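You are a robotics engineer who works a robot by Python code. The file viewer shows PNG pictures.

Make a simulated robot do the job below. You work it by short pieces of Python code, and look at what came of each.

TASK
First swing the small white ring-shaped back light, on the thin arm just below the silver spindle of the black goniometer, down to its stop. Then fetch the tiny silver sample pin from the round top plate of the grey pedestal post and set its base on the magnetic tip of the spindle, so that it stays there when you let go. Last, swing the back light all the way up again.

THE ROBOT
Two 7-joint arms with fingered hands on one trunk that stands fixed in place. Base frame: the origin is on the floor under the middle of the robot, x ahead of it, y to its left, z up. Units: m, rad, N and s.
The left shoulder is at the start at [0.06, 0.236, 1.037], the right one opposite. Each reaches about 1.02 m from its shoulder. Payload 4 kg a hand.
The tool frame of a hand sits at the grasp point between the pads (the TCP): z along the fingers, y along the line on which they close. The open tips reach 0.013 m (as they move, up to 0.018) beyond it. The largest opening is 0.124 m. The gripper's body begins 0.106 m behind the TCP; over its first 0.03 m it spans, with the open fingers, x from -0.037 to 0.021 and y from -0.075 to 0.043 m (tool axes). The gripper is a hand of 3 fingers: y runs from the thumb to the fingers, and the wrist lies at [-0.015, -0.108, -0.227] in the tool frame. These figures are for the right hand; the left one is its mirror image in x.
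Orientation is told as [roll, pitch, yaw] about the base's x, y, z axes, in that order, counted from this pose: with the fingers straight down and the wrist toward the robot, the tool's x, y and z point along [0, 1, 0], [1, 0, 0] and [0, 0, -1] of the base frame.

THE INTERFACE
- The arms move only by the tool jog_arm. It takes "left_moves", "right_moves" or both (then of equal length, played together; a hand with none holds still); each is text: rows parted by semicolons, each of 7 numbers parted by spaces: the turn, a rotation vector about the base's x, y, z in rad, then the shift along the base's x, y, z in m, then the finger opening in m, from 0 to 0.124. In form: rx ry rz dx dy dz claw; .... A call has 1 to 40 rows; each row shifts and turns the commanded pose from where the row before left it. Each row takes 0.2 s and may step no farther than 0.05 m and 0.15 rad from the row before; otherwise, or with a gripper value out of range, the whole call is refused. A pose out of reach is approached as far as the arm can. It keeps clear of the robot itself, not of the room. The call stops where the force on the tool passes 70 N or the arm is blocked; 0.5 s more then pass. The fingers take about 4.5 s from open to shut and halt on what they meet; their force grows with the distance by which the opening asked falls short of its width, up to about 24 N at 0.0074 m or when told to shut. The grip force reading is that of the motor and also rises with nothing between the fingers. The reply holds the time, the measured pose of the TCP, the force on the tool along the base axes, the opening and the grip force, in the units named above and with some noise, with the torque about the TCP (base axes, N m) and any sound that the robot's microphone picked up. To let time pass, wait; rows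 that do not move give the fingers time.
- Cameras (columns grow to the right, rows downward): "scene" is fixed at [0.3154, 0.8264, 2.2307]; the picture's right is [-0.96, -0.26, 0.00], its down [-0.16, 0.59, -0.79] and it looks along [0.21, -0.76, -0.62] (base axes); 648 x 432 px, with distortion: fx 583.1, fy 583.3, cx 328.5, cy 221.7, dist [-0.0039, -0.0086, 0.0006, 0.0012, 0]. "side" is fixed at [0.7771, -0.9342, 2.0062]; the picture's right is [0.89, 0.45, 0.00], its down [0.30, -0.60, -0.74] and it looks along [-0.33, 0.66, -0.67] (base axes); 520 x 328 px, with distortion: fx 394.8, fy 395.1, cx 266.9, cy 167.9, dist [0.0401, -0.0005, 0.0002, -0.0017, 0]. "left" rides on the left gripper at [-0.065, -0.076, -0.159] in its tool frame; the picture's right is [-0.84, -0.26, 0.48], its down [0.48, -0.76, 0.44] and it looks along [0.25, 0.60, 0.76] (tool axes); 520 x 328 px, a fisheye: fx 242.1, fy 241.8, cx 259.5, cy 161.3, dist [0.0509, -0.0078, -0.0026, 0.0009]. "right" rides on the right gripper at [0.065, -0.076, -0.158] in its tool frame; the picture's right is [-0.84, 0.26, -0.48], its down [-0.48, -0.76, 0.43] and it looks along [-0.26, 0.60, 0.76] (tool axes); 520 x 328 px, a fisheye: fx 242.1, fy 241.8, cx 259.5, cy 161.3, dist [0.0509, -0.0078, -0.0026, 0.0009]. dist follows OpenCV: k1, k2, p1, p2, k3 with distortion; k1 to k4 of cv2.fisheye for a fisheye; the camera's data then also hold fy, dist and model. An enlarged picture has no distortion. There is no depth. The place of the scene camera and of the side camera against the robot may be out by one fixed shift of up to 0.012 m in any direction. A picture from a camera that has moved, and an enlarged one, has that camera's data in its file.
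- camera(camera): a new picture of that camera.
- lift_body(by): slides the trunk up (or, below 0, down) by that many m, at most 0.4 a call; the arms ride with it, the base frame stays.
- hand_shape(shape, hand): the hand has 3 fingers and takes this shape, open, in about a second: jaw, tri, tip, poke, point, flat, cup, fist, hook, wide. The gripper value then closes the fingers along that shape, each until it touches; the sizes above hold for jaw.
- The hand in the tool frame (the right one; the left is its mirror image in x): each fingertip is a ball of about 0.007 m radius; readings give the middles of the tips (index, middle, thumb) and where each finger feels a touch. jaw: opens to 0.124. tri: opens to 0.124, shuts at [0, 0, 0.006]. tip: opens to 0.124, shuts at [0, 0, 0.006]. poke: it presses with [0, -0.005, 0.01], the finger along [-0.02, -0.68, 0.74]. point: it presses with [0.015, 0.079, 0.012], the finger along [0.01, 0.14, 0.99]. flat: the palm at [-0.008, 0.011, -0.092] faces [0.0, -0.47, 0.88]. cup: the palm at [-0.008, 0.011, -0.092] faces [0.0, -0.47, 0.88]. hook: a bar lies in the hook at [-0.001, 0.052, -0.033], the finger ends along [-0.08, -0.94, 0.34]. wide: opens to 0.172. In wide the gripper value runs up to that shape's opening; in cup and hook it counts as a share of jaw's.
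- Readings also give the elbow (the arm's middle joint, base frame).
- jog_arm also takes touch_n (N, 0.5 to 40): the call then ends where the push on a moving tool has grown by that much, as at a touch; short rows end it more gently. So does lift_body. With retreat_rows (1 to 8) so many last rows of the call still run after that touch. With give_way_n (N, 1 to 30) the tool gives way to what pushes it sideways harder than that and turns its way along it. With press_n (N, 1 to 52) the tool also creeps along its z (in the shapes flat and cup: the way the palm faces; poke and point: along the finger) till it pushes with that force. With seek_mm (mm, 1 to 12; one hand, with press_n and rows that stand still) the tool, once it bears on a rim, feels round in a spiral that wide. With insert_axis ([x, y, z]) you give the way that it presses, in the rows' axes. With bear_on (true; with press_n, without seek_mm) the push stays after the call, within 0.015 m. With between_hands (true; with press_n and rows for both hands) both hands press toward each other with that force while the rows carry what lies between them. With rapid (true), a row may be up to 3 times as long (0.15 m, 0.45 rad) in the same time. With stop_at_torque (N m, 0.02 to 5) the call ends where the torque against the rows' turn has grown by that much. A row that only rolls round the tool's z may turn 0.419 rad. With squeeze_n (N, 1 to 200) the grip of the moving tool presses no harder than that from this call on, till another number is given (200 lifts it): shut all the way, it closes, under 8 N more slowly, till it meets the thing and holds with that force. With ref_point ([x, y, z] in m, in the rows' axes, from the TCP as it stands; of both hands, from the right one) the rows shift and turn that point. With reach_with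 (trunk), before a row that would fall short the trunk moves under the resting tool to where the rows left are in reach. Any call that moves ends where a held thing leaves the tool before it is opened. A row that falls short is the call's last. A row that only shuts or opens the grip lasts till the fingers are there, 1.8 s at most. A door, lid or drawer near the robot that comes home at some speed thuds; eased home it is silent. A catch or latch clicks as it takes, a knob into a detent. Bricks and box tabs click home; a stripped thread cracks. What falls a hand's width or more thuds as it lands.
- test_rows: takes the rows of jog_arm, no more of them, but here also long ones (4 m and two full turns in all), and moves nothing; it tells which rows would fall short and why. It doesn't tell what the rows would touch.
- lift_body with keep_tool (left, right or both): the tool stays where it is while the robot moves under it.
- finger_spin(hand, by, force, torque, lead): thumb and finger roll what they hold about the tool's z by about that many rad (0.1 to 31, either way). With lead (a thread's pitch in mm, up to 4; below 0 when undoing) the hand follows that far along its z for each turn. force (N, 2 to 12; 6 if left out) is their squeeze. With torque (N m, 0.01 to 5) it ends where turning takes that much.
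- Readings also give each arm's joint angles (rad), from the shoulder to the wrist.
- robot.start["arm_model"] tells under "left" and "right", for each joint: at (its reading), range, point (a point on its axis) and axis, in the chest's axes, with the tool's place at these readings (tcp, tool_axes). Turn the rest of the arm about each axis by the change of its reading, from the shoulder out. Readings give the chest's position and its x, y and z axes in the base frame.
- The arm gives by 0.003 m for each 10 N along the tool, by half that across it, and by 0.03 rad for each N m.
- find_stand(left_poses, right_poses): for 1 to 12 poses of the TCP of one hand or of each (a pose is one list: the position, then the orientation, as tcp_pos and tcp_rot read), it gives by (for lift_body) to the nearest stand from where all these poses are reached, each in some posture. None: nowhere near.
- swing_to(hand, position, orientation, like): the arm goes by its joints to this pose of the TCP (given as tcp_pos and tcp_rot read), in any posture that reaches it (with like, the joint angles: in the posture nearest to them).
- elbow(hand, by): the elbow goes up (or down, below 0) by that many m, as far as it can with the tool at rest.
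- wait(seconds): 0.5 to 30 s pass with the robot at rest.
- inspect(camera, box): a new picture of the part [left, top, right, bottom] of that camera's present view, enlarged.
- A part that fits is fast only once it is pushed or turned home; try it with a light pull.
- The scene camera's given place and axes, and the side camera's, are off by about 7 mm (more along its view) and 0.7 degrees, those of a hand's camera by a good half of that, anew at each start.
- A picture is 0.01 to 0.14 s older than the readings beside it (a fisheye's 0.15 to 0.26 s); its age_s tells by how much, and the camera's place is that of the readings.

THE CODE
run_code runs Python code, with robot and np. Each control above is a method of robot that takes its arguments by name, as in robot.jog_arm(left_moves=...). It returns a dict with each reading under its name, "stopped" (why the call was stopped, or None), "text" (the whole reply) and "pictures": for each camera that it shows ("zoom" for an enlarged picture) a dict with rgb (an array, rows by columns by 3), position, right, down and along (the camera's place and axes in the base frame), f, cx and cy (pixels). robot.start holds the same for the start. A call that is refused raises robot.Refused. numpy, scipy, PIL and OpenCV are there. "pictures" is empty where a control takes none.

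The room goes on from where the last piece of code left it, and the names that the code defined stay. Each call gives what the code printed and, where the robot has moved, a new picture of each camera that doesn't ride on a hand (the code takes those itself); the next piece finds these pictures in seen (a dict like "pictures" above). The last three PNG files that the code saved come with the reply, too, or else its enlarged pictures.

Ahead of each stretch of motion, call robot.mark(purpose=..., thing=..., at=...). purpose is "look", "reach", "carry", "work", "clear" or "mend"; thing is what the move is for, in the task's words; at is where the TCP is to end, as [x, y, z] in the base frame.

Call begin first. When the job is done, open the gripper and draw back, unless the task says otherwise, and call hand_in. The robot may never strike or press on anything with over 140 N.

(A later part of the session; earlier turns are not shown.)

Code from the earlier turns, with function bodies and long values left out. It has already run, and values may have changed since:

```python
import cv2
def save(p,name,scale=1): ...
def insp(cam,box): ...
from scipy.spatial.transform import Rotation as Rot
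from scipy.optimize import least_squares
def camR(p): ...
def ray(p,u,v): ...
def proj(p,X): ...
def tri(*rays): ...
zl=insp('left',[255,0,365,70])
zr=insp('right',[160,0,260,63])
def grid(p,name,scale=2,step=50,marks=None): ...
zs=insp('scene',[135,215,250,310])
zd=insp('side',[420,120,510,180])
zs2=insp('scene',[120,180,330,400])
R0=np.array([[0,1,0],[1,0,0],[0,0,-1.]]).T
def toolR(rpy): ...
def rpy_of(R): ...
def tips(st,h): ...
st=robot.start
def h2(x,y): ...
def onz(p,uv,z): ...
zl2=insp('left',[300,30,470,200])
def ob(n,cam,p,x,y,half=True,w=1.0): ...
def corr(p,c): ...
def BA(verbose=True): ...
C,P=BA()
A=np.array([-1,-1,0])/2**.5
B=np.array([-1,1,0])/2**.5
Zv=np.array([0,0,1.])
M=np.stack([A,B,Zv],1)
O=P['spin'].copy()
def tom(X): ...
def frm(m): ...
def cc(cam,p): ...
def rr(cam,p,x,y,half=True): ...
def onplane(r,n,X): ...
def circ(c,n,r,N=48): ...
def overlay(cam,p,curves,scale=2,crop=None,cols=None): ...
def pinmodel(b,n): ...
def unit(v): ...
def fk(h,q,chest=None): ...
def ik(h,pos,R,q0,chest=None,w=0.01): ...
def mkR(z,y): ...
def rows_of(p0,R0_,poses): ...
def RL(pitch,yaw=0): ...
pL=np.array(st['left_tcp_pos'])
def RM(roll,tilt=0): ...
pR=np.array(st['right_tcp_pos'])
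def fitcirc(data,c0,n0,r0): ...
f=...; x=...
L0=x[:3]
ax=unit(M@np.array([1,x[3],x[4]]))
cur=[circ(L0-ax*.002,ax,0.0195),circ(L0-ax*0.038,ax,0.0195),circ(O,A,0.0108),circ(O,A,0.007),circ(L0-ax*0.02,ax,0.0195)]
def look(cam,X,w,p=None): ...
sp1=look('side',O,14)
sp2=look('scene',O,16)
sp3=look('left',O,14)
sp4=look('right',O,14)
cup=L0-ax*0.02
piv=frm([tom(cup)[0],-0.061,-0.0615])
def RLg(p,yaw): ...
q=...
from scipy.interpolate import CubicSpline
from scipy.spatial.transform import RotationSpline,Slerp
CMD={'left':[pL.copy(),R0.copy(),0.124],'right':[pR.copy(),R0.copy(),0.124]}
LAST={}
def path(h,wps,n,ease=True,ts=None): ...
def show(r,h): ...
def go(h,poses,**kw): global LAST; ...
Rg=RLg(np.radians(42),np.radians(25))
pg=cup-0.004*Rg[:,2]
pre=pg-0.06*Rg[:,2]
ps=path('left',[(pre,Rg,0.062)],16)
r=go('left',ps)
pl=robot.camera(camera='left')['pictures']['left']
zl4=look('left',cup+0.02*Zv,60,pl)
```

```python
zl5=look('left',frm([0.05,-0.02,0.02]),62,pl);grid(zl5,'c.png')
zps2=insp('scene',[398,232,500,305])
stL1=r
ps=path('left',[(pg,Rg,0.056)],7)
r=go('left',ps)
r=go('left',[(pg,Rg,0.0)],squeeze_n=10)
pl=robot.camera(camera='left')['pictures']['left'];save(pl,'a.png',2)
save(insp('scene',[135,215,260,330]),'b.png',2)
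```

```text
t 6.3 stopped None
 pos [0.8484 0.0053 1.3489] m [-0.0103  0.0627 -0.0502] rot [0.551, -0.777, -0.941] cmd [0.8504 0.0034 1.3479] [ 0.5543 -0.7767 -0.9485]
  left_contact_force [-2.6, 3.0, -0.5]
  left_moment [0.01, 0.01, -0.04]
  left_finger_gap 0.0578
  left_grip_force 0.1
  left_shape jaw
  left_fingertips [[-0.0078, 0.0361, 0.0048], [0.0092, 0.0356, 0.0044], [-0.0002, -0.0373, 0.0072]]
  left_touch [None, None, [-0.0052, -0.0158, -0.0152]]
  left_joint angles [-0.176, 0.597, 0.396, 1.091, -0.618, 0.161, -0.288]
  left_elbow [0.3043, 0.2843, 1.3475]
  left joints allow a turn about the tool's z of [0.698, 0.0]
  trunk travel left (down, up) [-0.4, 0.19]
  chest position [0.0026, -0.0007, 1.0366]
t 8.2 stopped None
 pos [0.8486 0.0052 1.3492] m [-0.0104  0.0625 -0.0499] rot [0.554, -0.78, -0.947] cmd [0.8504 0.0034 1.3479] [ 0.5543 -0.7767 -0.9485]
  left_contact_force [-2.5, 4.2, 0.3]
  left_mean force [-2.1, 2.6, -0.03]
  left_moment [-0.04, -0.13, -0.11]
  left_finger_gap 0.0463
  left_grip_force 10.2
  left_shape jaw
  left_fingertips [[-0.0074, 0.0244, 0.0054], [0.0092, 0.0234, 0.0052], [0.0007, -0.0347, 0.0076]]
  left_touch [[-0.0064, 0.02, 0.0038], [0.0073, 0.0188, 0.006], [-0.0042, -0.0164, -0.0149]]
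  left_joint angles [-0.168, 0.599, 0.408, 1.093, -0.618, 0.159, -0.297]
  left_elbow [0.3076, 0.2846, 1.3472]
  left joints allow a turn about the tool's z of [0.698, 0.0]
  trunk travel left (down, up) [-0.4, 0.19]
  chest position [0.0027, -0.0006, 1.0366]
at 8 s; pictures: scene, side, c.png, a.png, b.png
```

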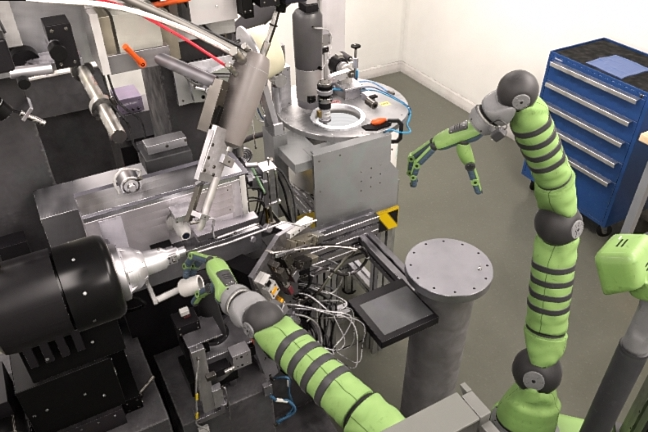

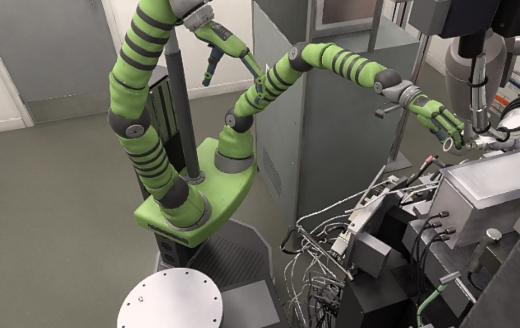

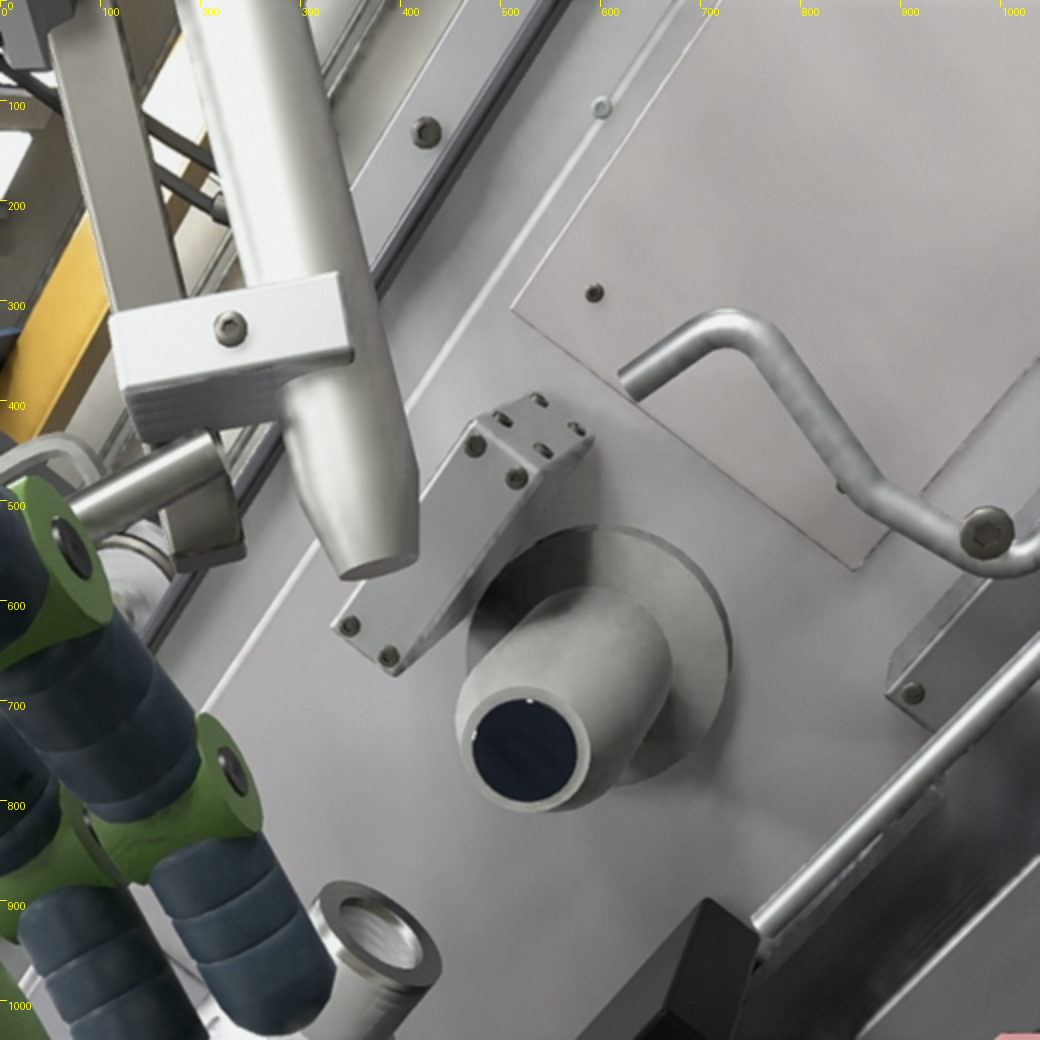

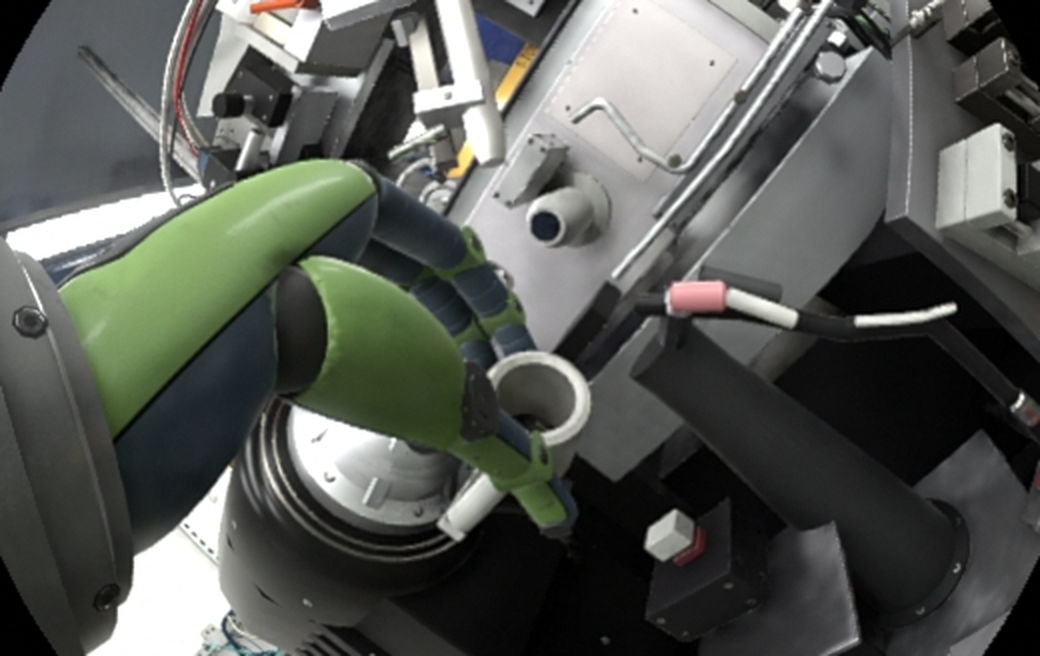

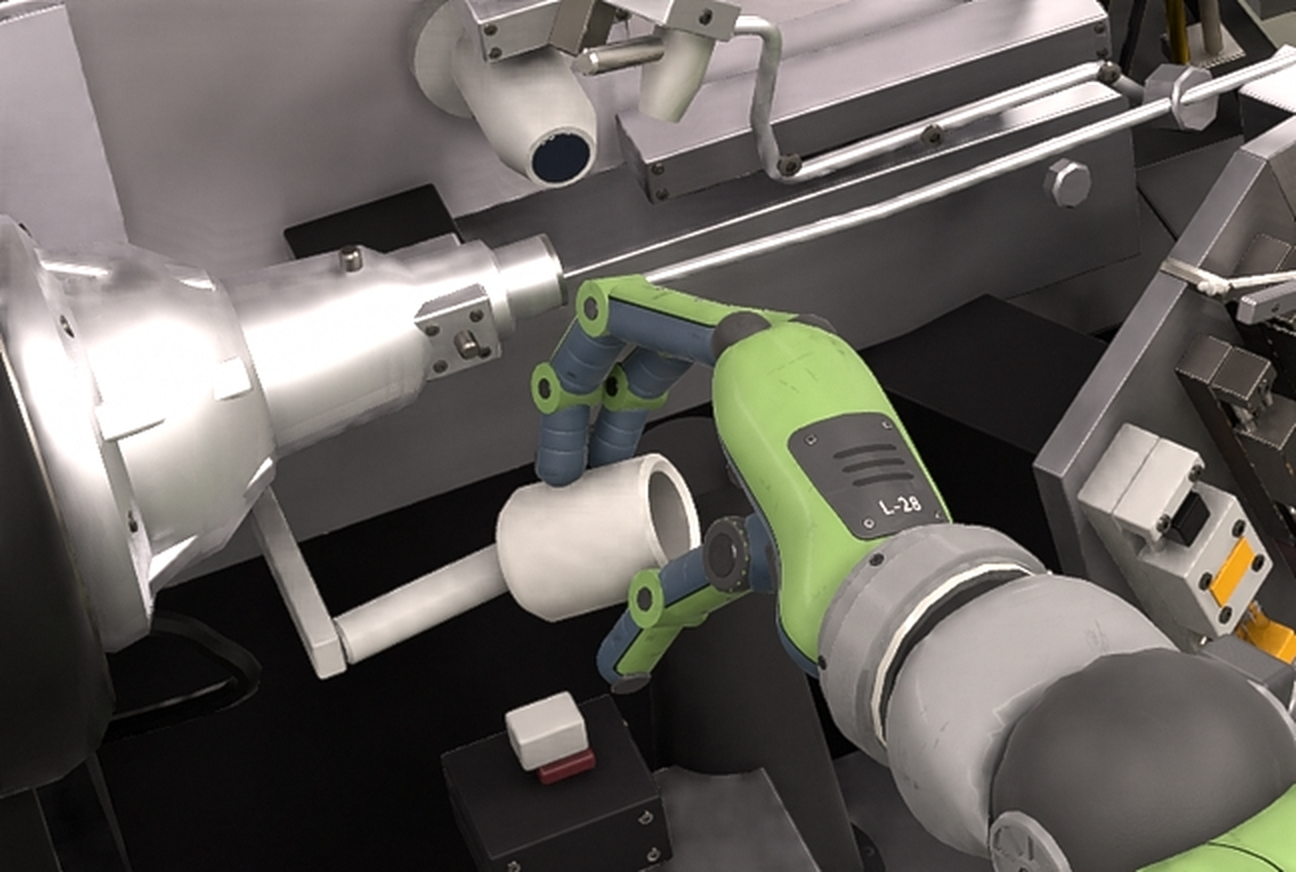

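```python
pg2=pg+np.array([-0.0008,0.0008,0.0])
def arc(th):
    Rr=Rot.from_rotvec(A*np.radians(th)).as_matrix();return (piv+Rr@(pg2-piv),Rr@Rg,0.0)
def cupcur(th):
    Rr=Rot.from_rotvec(A*np.radians(th)).as_matrix()
    return [(c-piv)@Rr.T+piv for c in [circ(L0,ax,0.0145),circ(L0-ax*0.038,ax,0.02),circ(P['rodbase'],A,0.006)]]
robot.mark(purpose='work',thing='back light',at=arc(27)[0].tolist())
r=go('left',[arc(t) for t in np.r_[0.6,np.arange(2,16.1,2)]],touch_n=9)
print(r['text'])
zz=insp('scene',[135,225,260,340]);save(overlay('scene',zz,cupcur(16)),'b.png')
```

```text
t 10.4 stopped None
 pos [0.8501 0.0035 1.3146] m [-0.0103  0.0603 -0.0845] rot [0.643, -1.048, -1.023] cmd [0.851  0.0028 1.3138] [ 0.6445 -1.0507 -1.0206]
  left_contact_force [-0.6, 1.3, 1.6]
  left_moment [0.0, -0.1, -0.08]
  left_finger_gap 0.0459
  left_grip_force 10.2
  left_shape jaw
  left_fingertips [[-0.0074, 0.0244, 0.0054], [0.0087, 0.0234, 0.0049], [0.0004, -0.0346, 0.0077]]
  left_touch [[-0.0072, 0.0207, 0.0042], [0.0066, 0.0189, 0.0061], [-0.005, -0.0156, -0.015]]
  left_joint angles [-0.218, 0.553, 0.178, 1.377, -0.473, -0.401, -0.265]
  left_elbow [0.2961, 0.288, 1.3557]
  left joints allow a turn about the tool's z of [0.175, -2.618]
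  trunk travel left (down, up) [-0.4, 0.19]
  chest position [0.0026, -0.0008, 1.0367]
t: 10.4
left_tcp_pos: [0.8501, 0.0035, 1.3146]
left_tcp_rot: [0.643, -1.048, -1.023]
left_contact_force: [-0.6, 1.3, 1.6]
left_moment: [0.0, -0.1, -0.08]
left_finger_gap: 0.0459
left_grip_force: 10.2
left_shape: jaw
left_fingertips: [[-0.0074, 0.0244, 0.0054], [0.0087, 0.0234, 0.0049], [0.0004, -0.0346, 0.0077]]
left_touch: [[-0.0072, 0.0207, 0.0042], [0.0066, 0.0189, 0.0061], [-0.005, -0.0156, -0.015]]
left_joint angles: [-0.218, 0.553, 0.178, 1.377, -0.473, -0.401, -0.265]
left_elbow: [0.2961, 0.288, 1.3557]
right_tcp_pos: [0.3525, -0.2655, 1.5276]
right_tcp_rot: [0.003, 0.001, -0.001]
right_contact_force: [-0.1, -0.3, 0.9]
right_moment: [0.0, 0.01, 0.01]
right_finger_gap: 0.1239
right_grip_force: 0.1
right_shape: jaw
right_fingertips: [[0.0082, 0.0698, 0.0047], [-0.0087, 0.0692, 0.0043], [0.0001, -0.0691, 0.0019]]
right_joint angles: [0.204, 0.017, 1.082, 0.766, -0.791, 1.991, 0.283]
right_elbow: [0.093, -0.3453, 1.4188]
left joints allow a turn about the tool's z of: [0.175, -2.618]
trunk travel left (down, up): [-0.4, 0.19]
chest position: [0.0026, -0.0008, 1.0367]
chest axes: [[1.0, 0.0, -0.0014], [0.0, 1.0, 0.0002], [0.0014, -0.0002, 1.0]]
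at 10 s; pictures: scene, side, b.png
```

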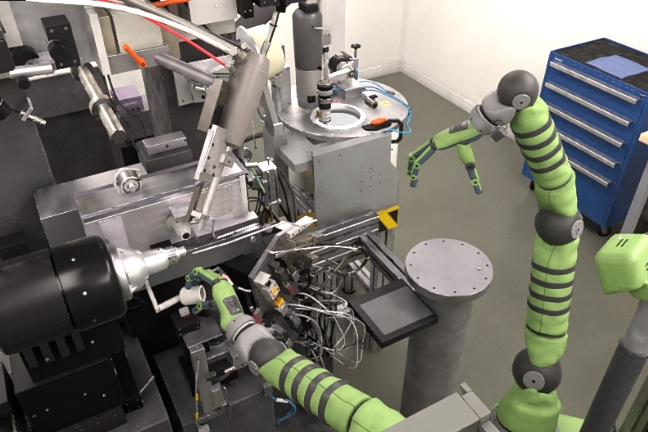

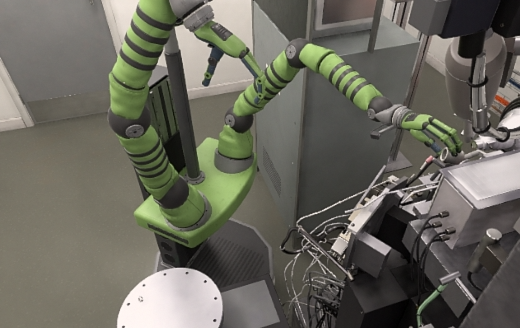

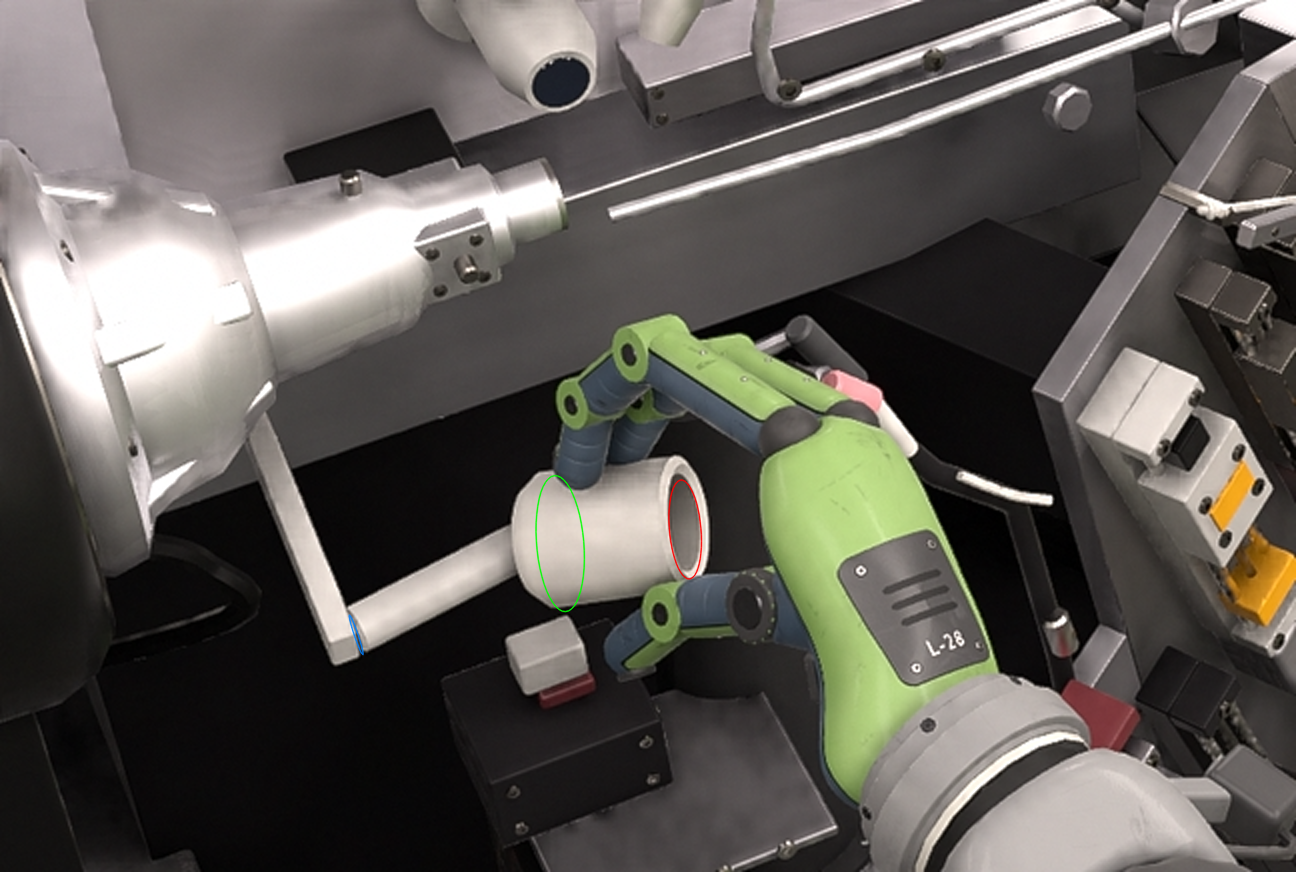

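```python
def ang(p):
    v=tom(p)-tom(piv);v0=tom(pg2)-tom(piv);return np.degrees(np.arctan2(v0[2],v0[1])-np.arctan2(v[2],v[1]))
r=go('left',[arc(t) for t in np.arange(17,32.1,1)],touch_n=4)
th=ang(r['left_tcp_pos']);print(th)
zz=insp('scene',[135,235,260,350]);save(overlay('scene',zz,cupcur(th)),'b.png')
zz=look('right',frm([0,0.03,-0.09]),38);save(overlay('right',zz,cupcur(th)),'a.png')
```

```text
t 14.4 stopped stopped in row 16 (left hand): the force on the tool changed by as much as was asked; the commanded pose now lies on the row's line, as far along as the tool got
 pos [ 0.8561 -0.0008  1.2854] m [-0.0115  0.053  -0.1137] rot [0.915, -1.307, -1.276] cmd [ 0.8589 -0.0051  1.2816] [ 0.9007 -1.3146 -1.26  ]
  left_contact_force [-0.9, 2.6, 0.9]
  left_moment [0.03, -0.1, -0.04]
  left_finger_gap 0.0444
  left_grip_force 10.3
  left_shape jaw
  left_fingertips [[-0.0084, 0.0258, 0.0049], [0.009, 0.0235, 0.0055], [-0.0002, -0.0337, 0.009]]
  left_touch [[-0.0069, 0.0207, 0.0046], [0.007, 0.0192, 0.0068], [-0.0055, -0.015, -0.0147]]
  left_joint angles [-0.202, 0.653, 0.14, 1.478, -0.401, -0.873, -0.288]
  left_elbow [0.3259, 0.2783, 1.3312]
  left joints allow a turn about the tool's z of [5.76, -6.283]
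  trunk travel left (down, up) [-0.4, 0.19]
  chest position [0.0028, -0.0008, 1.0367]
  stopped in row 16 (left hand) the force on the tool changed by as much as was asked; the commanded pose now lies on the row's line, as far along as the tool got
29.425710573261526
at 14 s; pictures: scene, side, b.png, a.png
```

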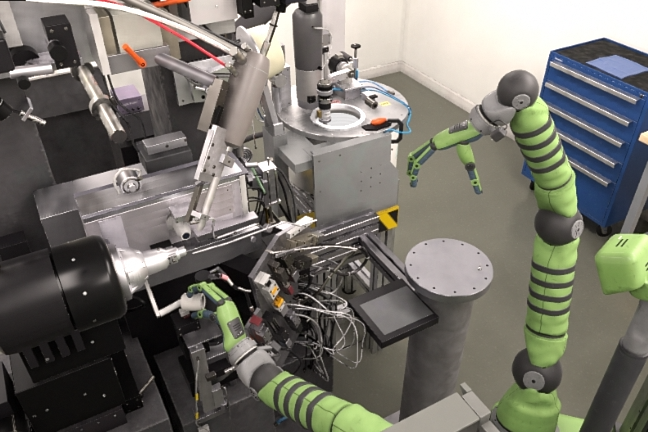

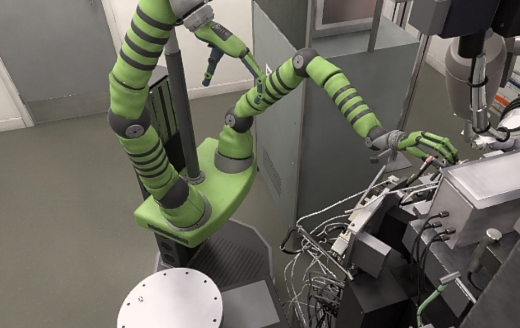

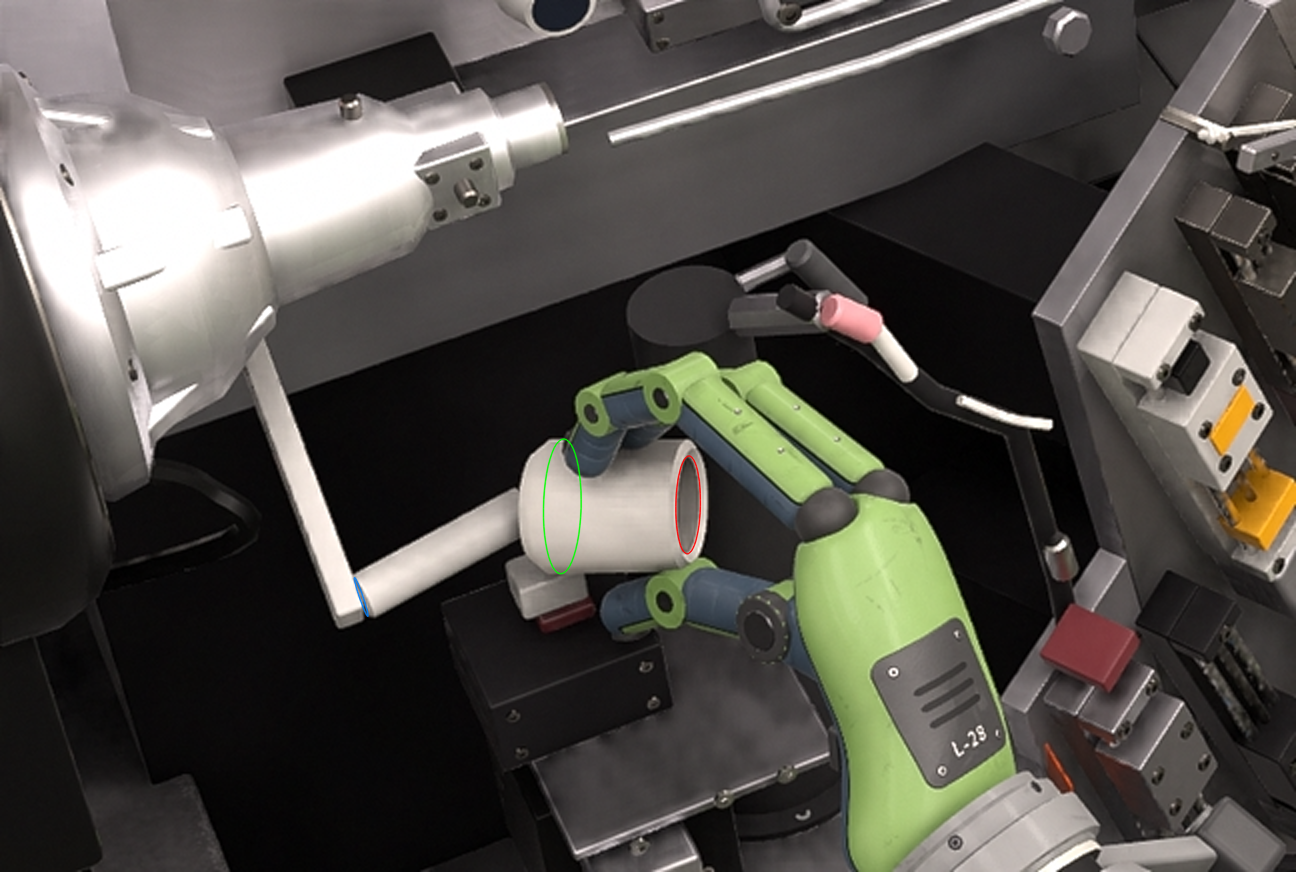

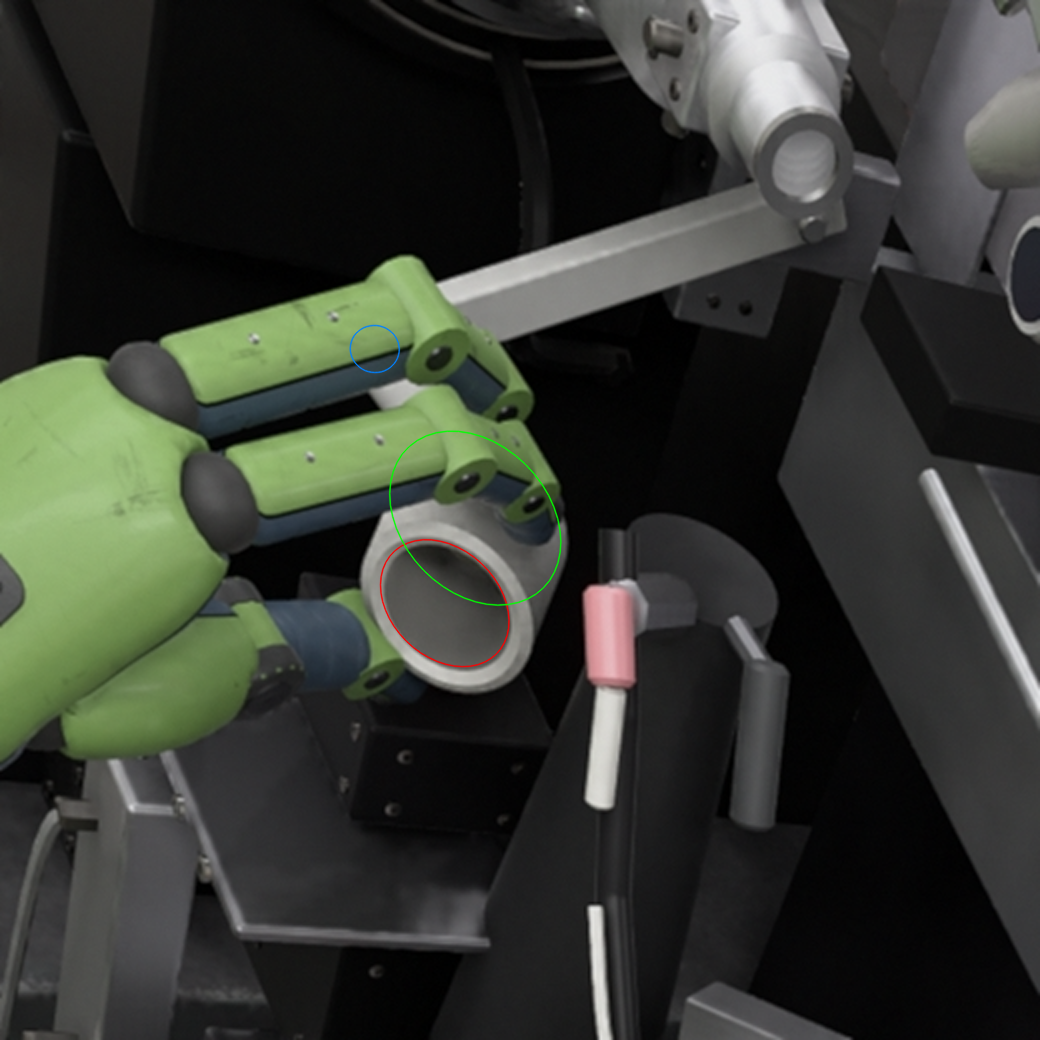

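```python
def armshot(): return insp('scene',[145,298,185,325])
def shift(a,b,box):
    x0,y0,x1,y1=box;ga=cv2.cvtColor(a,cv2.COLOR_RGB2GRAY);gb=cv2.cvtColor(b,cv2.COLOR_RGB2GRAY)
    m=cv2.matchTemplate(gb,ga[y0:y1,x0:x1],cv2.TM_CCOEFF_NORMED);_,v,_,l=cv2.minMaxLoc(m);return l[0]-x0,l[1]-y0,round(v,3)
a0=armshot()
u=proj(cc('scene',a0),cupcur(th)[2].mean(0));print(u,'px per deg',proj(cc('scene',a0),cupcur(th+1)[2].mean(0))-u)
bx=[int(u[0]-70),int(u[1]-50),int(u[0]+50),int(u[1]+60)]
tang=-B*np.sin(np.radians(25))-Zv*np.cos(np.radians(25))
p,R,g=CMD['left']
r=go('left',[(p+tang*d,R,0.0) for d in (0.001,0.002,0.003,0.003,0.003,0.003)])
a1=armshot();print(ang(r['left_tcp_pos']),shift(a0['rgb'],a1['rgb'],bx))
save(np.hstack([a0['rgb'],a1['rgb']]),'a.png')
```

```text
[240.8037 252.1759] px per deg [0.1749 4.1742]
t 15.6 stopped None
 pos [ 0.8562 -0.0011  1.2853] m [-0.0113  0.0527 -0.1138] rot [0.896, -1.302, -1.258] cmd [ 0.857  -0.0017  1.2827] [ 0.915 -1.307 -1.276]
  left_contact_force [-2.4, 4.9, 3.0]
  left_mean force [-1.96, 4.39, 2.35]
  left_moment [-0.03, -0.12, -0.04]
  left_finger_gap 0.0444
  left_grip_force 10.1
  left_shape jaw
  left_fingertips [[-0.0075, 0.0247, 0.0055], [0.009, 0.0235, 0.0055], [-0.0002, -0.0337, 0.009]]
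  left_touch [[-0.0066, 0.0205, 0.0032], [0.0066, 0.0203, 0.0079], [-0.0054, -0.0151, -0.0153]]
  left_joint angles [-0.204, 0.651, 0.14, 1.475, -0.401, -0.86, -0.288]
  left_elbow [0.3235, 0.2784, 1.3329]
  left joints allow a turn about the tool's z of [5.76, -6.283]
  trunk travel left (down, up) [-0.4, 0.19]
  chest position [0.0025, -0.0005, 1.0367]
29.521251399365514 (0, 0, 1.0)
at 16 s; pictures: scene, side, a.png
```

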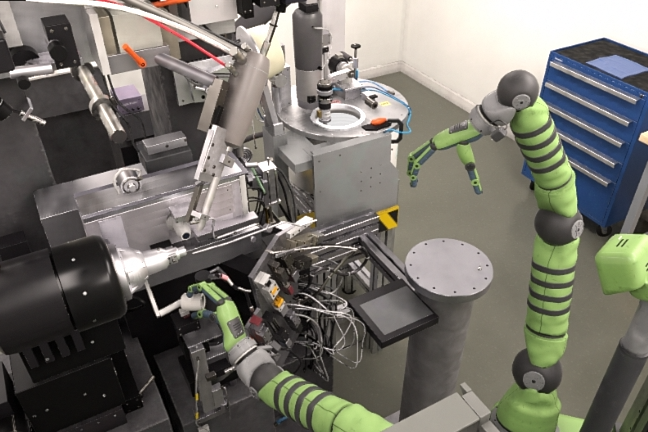

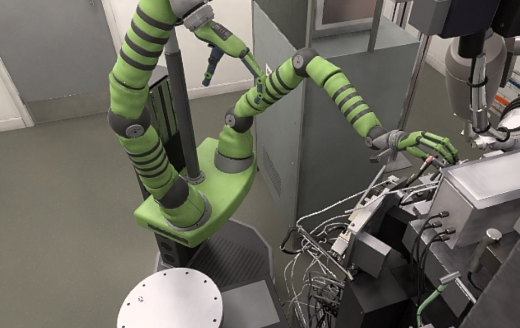

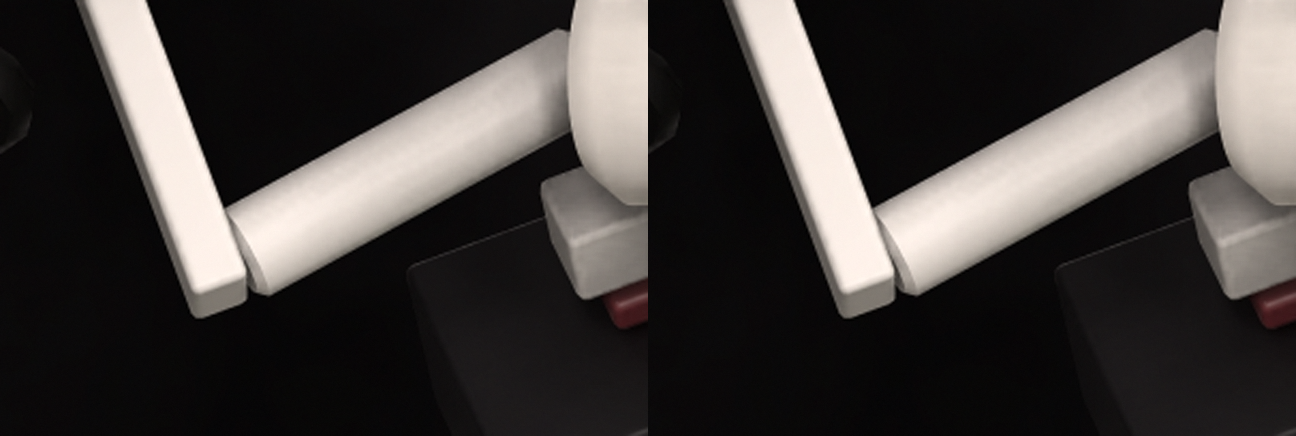

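```python
stLdown=r
pl=robot.camera(camera='left')['pictures']['left'];save(pl,'a.png',2)
print(tom(pl['position']))
zl6=look('left',frm([0.03,0,0]),60,pl);grid(zl6,'b.png')
print(tom(tips(r,'left')))
```

```text
[ 0.1046  0.1858 -0.1757]
[[-0.0039  0.0391 -0.0924]
 [-0.0189  0.0457 -0.0902]
 [-0.019   0.0526 -0.1478]]
at 16 s; pictures: a.png, b.png
```

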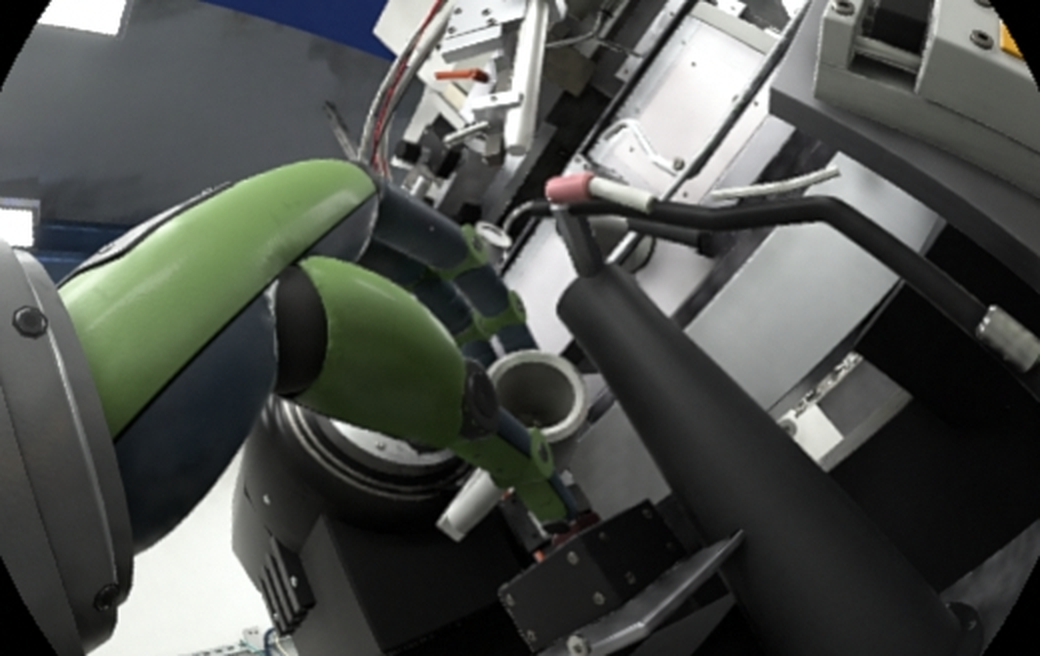

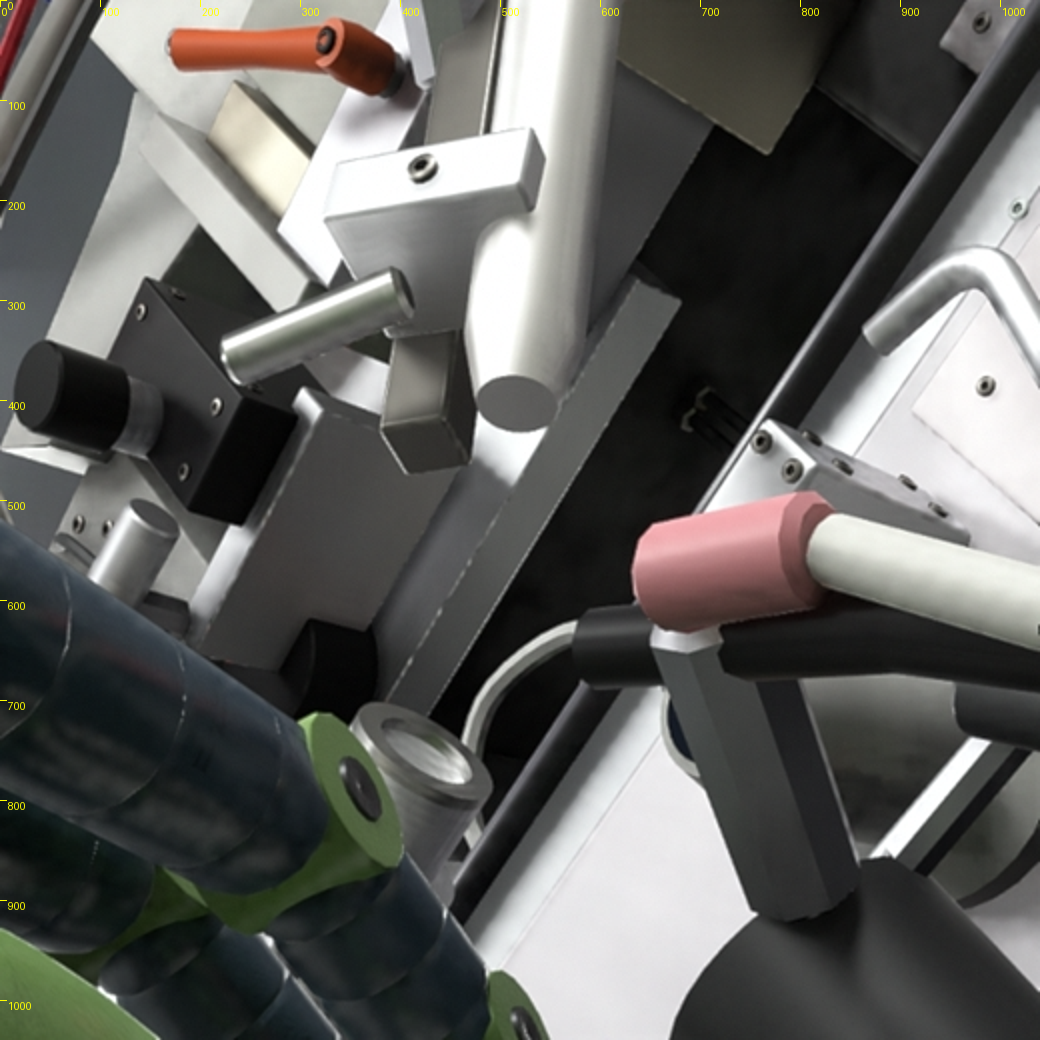

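```python
p,R,g=CMD['left']
pLd=p-tang*0.001
park=pLd+B*0.05+Zv*0.006
robot.mark(purpose='clear',thing='back light',at=park.tolist())
r=go('left',[(pLd,R,0.06)]*4+[(pLd+(park-pLd)*s,R,0.06) for s in (0.06,0.22,0.5,0.78,0.94,1)])
a2=armshot();print(shift(a0['rgb'],a2['rgb'],bx))
pl=robot.camera(camera='left')['pictures']['left'];stL2=r
zl7=look('left',frm([0.035,-0.01,0.015]),55,pl);grid(zl7,'b.png')
save(np.hstack([a0['rgb'],a2['rgb']]),'a.png')
```

```text
t 19.6 stopped None
 pos [0.8227 0.03   1.2894] m [-0.0096  0.0984 -0.1097] rot [0.881, -1.301, -1.243] cmd [0.8213 0.034  1.2896] [ 0.915 -1.307 -1.276]
  left_contact_force [0.3, 0.3, -0.3]
  left_moment [0.03, 0.04, 0.02]
  left_finger_gap 0.06
  left_grip_force 0.1
  left_shape jaw
  left_fingertips [[-0.0081, 0.0377, 0.0049], [0.0089, 0.0362, 0.0045], [-0.0002, -0.0389, 0.0079]]
  left_joint angles [-0.164, 0.536, 0.138, 1.627, -0.421, -0.906, -0.262]
  left_elbow [0.2929, 0.3069, 1.3545]
  left joints allow a turn about the tool's z of [5.585, -6.283]
  trunk travel left (down, up) [-0.4, 0.19]
  chest position [0.0028, -0.0009, 1.0367]
(0, -1, 0.999)
at 20 s; pictures: scene, side, b.png, a.png
```

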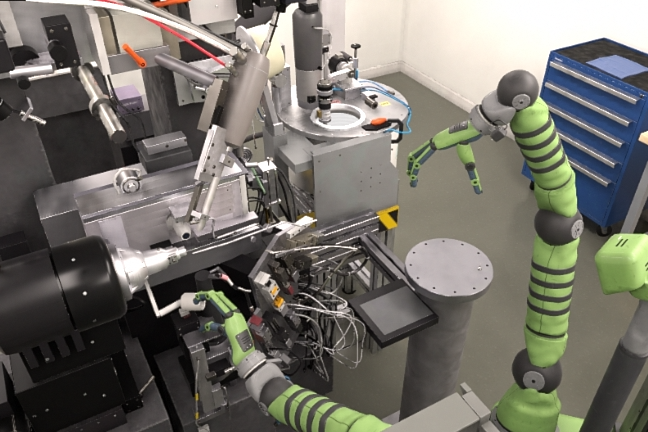

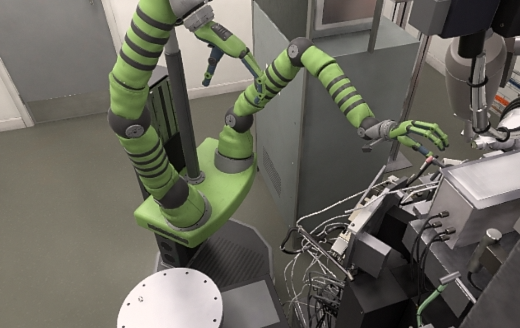

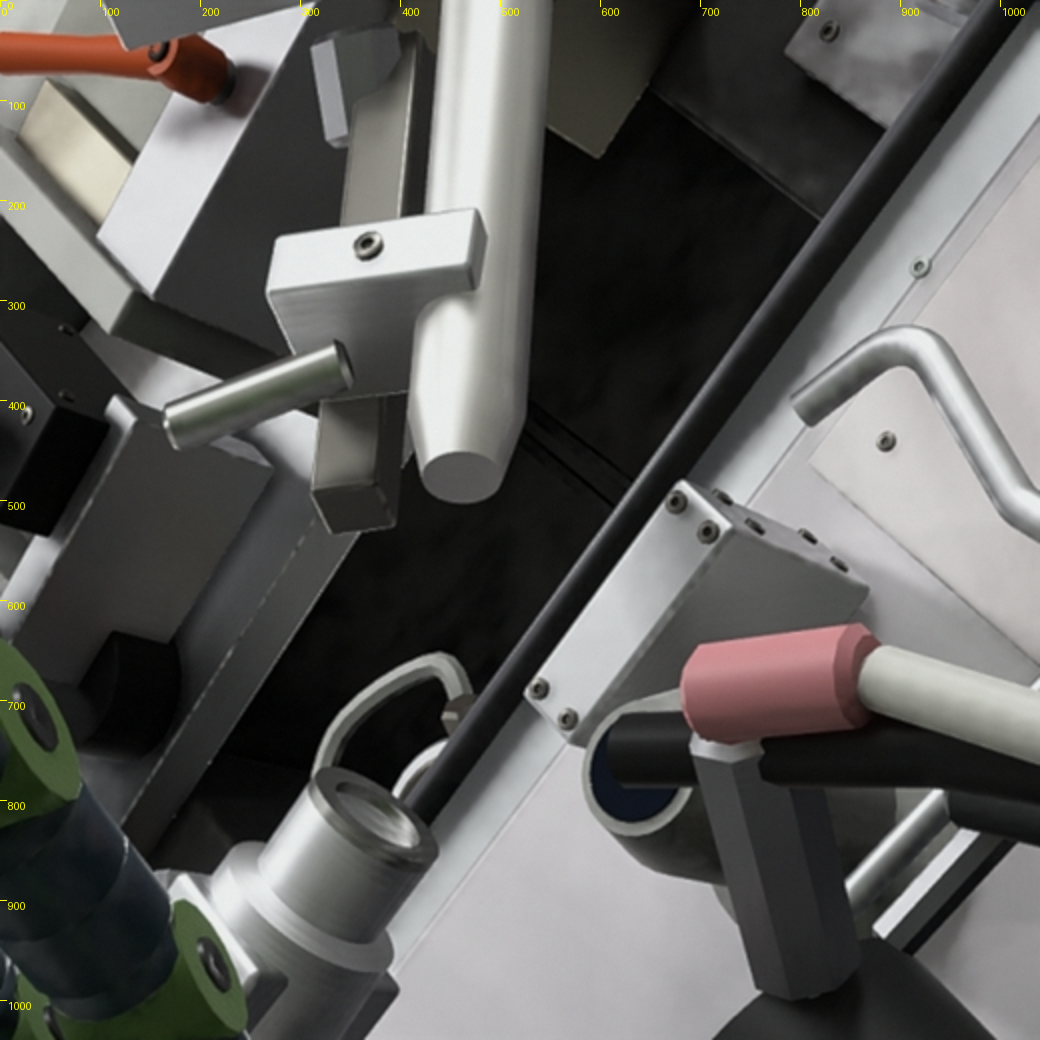

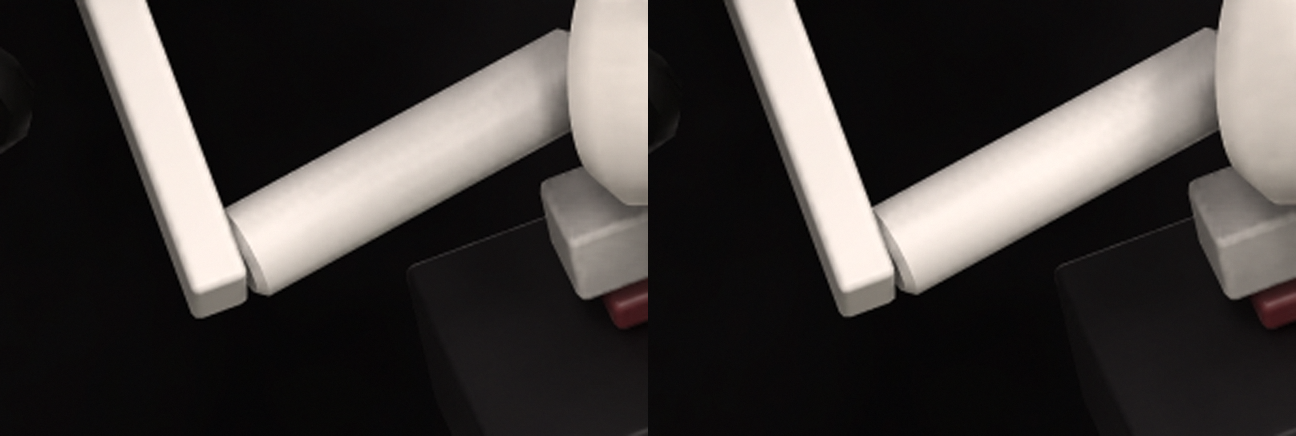

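```python
CMD['left'][0]=np.array(stL2['left_tcp_pos']);CMD['left'][1]=toolR(stL2['left_tcp_rot'])
NEW=[('spin',zl5,380,933),('spin',zl6,426,749),('spin',zl7,377,814),('lens',zl5,524,749),('cl',zl5,230,329),('cl',zl6,422,167),('cl',zl7,367,244),
('c1',zl5,987,533),('s5',zl5,912,692),('sc1',zl4,313,226),('sc2',zl4,267,284),('sc3',zl4,387,287),('light',zl4,683,533),
('k1',zl5,349,625),('k1',zl7,538,688),('k2',zl5,388,656),('k2',zl7,567,718),('k3',zl5,474,445),('k3',zl7,675,501),('k3',zl6,762,440),('k4',zl5,516,478),('k4',zl7,707,531),('k4',zl6,792,470),
('w1',zl5,594,292),('w1',zl7,885,441),('w1',zl6,985,385),('w2',zl5,601,107),('w2',zl7,919,266),('w2',zl6,1018,208),
('noz',zl5,374,568),('noz',zl6,516,402),('noz',zl7,461,476),('pipeend',zl5,627,387),('pipeend',zl6,874,341),('pipeend',zl7,801,412),
('pipebend',zl5,740,328),('pipebend',zl7,912,343),('bar',zl5,178,572),('bar',zl6,408,473),('bar',zl7,331,533)]
for n,p,x,y in NEW: ob(n,'left',p,x,y,w=0.3)
ob('k1','scene',zs,503,36);ob('k2','scene',zs,509,64);ob('k3','right',zr,968,295);ob('k4','right',zr,953,329)
C,P=BA()
print('spin shift',tom(P['spin']))
O=P['spin'].copy()
for n in ['noz','pipeend','pipebend','bar','k1','k2','k3','k4','w1','w2','lens','c1','c2','c3','tube','s5','btip','sc1','sc2','sc3']: print(n,tom(P[n]))
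pin0=np.array([*P['pincone'][:2],P['h0'][2]]);print(pin0)
Rp=toolR([0,0,np.radians(-40)])@Rot.from_rotvec([np.radians(5),0,0]).as_matrix()
print(Rp@[0,0.01,0.005],Rp@[0,-0.0105,0.007])
prep=pin0+Zv*0.06
ps=path('right',[(pin0+np.array([0.03,0.06,0.2]),toolR([0,0,np.radians(-33)]),0.04),(prep,Rp,0.024)],22)
print(robot.test_rows(right_moves=rows_of(*CMD['right'][:2],ps))['text'])
```

```text
scene [ 0.0124 -0.0076 -0.0098  0.0069 -0.0042  0.004 ]
side [-0.0042 -0.003   0.0074  0.0037  0.0007  0.0033]
left [-0.0061  0.003  -0.0027  0.0019  0.0041  0.0027]
right [-0.0083 -0.0073  0.0052 -0.0006 -0.0022 -0.007 ]
bar [ 0.8943 -0.0756  1.4588]
btip [ 0.8203 -0.0483  1.3413]
c1 [ 0.8624 -0.1487  1.3633]
c2 [ 0.8288 -0.1822  1.357 ]
c3 [ 0.7857 -0.2257  1.3594]
cl [ 0.8492 -0.0904  1.466 ]
corner [ 0.7702 -0.1091  1.294 ]
hex [ 0.7908 -0.1989  1.3318]
k1 [ 0.9288 -0.1018  1.4364]
k2 [ 0.9288 -0.1019  1.4274]
k3 [ 0.9011 -0.1302  1.4364]
k4 [ 0.9012 -0.1302  1.4272]
lens [ 0.9082 -0.0945  1.3975]
light [ 0.8353 -0.0038  1.3497]
noz [ 0.8675 -0.0844  1.4316]
pincone [ 0.229  -0.5945  1.0437]
pintip [ 0.2291 -0.5945  1.0546]
pipebend [ 0.864  -0.1527  1.4119]
pipeend [ 0.8779 -0.1414  1.4208]
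rodbase [0.9104 0.0562 1.3369]
s5 [ 0.9097 -0.1496  1.3501]
s6 [ 0.9102 -0.1497  1.3397]
sc1 [ 0.8932 -0.0145  1.4043]
sc2 [ 0.9023 -0.0054  1.4042]
sc3 [ 0.8933 -0.0145  1.3903]
spin [ 0.8857 -0.0464  1.3974]
t1 [ 0.4678 -0.3426  0.9343]
t2 [ 0.5659 -0.4408  0.9346]
tube [ 0.8975 -0.0908  1.3505]
w1 [ 0.919  -0.1819  1.4407]
w2 [ 0.9023 -0.2019  1.4595]
wend [ 0.7934 -0.0683  1.2995]
plate [ 0.3215 -0.5879  1.0337  0.118  -1.3068]
[('spin', 'right', np.float64(2.0)), ('light', 'left', np.float64(1.9)), ('left2', 'scene', np.float64(1.7)), ('left1', 'left', np.float64(1.7)), ('spin', 'left', np.float64(2.5)), ('cl', 'left', np.float64(2.3)), ('cl', 'left', np.float64(1.4)), ('light', 'left', np.float64(3.3)), ('k3', 'left', np.float64(1.8)), ('k4', 'left', np.float64(1.3)), ('k4', 'left', np.float64(1.5)), ('noz', 'left', np.float64(1.7)), ('pipeend', 'left', np.float64(1.3)), ('pipeend', 'left', np.float64(1.4)), ('bar', 'left', np.float64(1.8))]
spin shift [-0.0002 -0.0002 -0.0016]
noz [ 0.0398 -0.014   0.0342]
pipeend [ 0.0727 -0.0616  0.0234]
pipebend [ 0.0905 -0.0597  0.0145]
bar [ 0.0145 -0.0267  0.0614]
k1 [ 0.0087 -0.0696  0.039 ]
k2 [ 0.0088 -0.0697  0.03  ]
k3 [ 0.0484 -0.0701  0.039 ]
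k4 [ 0.0483 -0.0702  0.0298]
w1 [ 0.0723 -0.1193  0.0432]
w2 [ 0.0982 -0.1216  0.0621]
lens [ 0.0181 -0.0498  0.    ]
c1 [ 0.0888 -0.0558 -0.0342]
c2 [ 0.1362 -0.0558 -0.0405]
c3 [ 0.1974 -0.056  -0.0381]
tube [ 0.0231 -0.0397 -0.0469]
s5 [ 0.056  -0.0899 -0.0473]
btip [ 0.0476  0.0449 -0.0562]
sc1 [-0.0279  0.0173  0.0068]
sc2 [-0.0408  0.0173  0.0067]
sc3 [-0.0279  0.0173 -0.0071]
[ 0.229  -0.5945  1.0337]
[ 0.0073 -0.0061 -0.0059] [-0.0085  0.0071 -0.0061]
every row is in reach
right fingertips at the last pose, as now bent (base frame): [[0.284, -0.631, 1.082], [0.273, -0.644, 1.082], [0.174, -0.549, 1.097]]
at 20 s; pictures: scene, side
```

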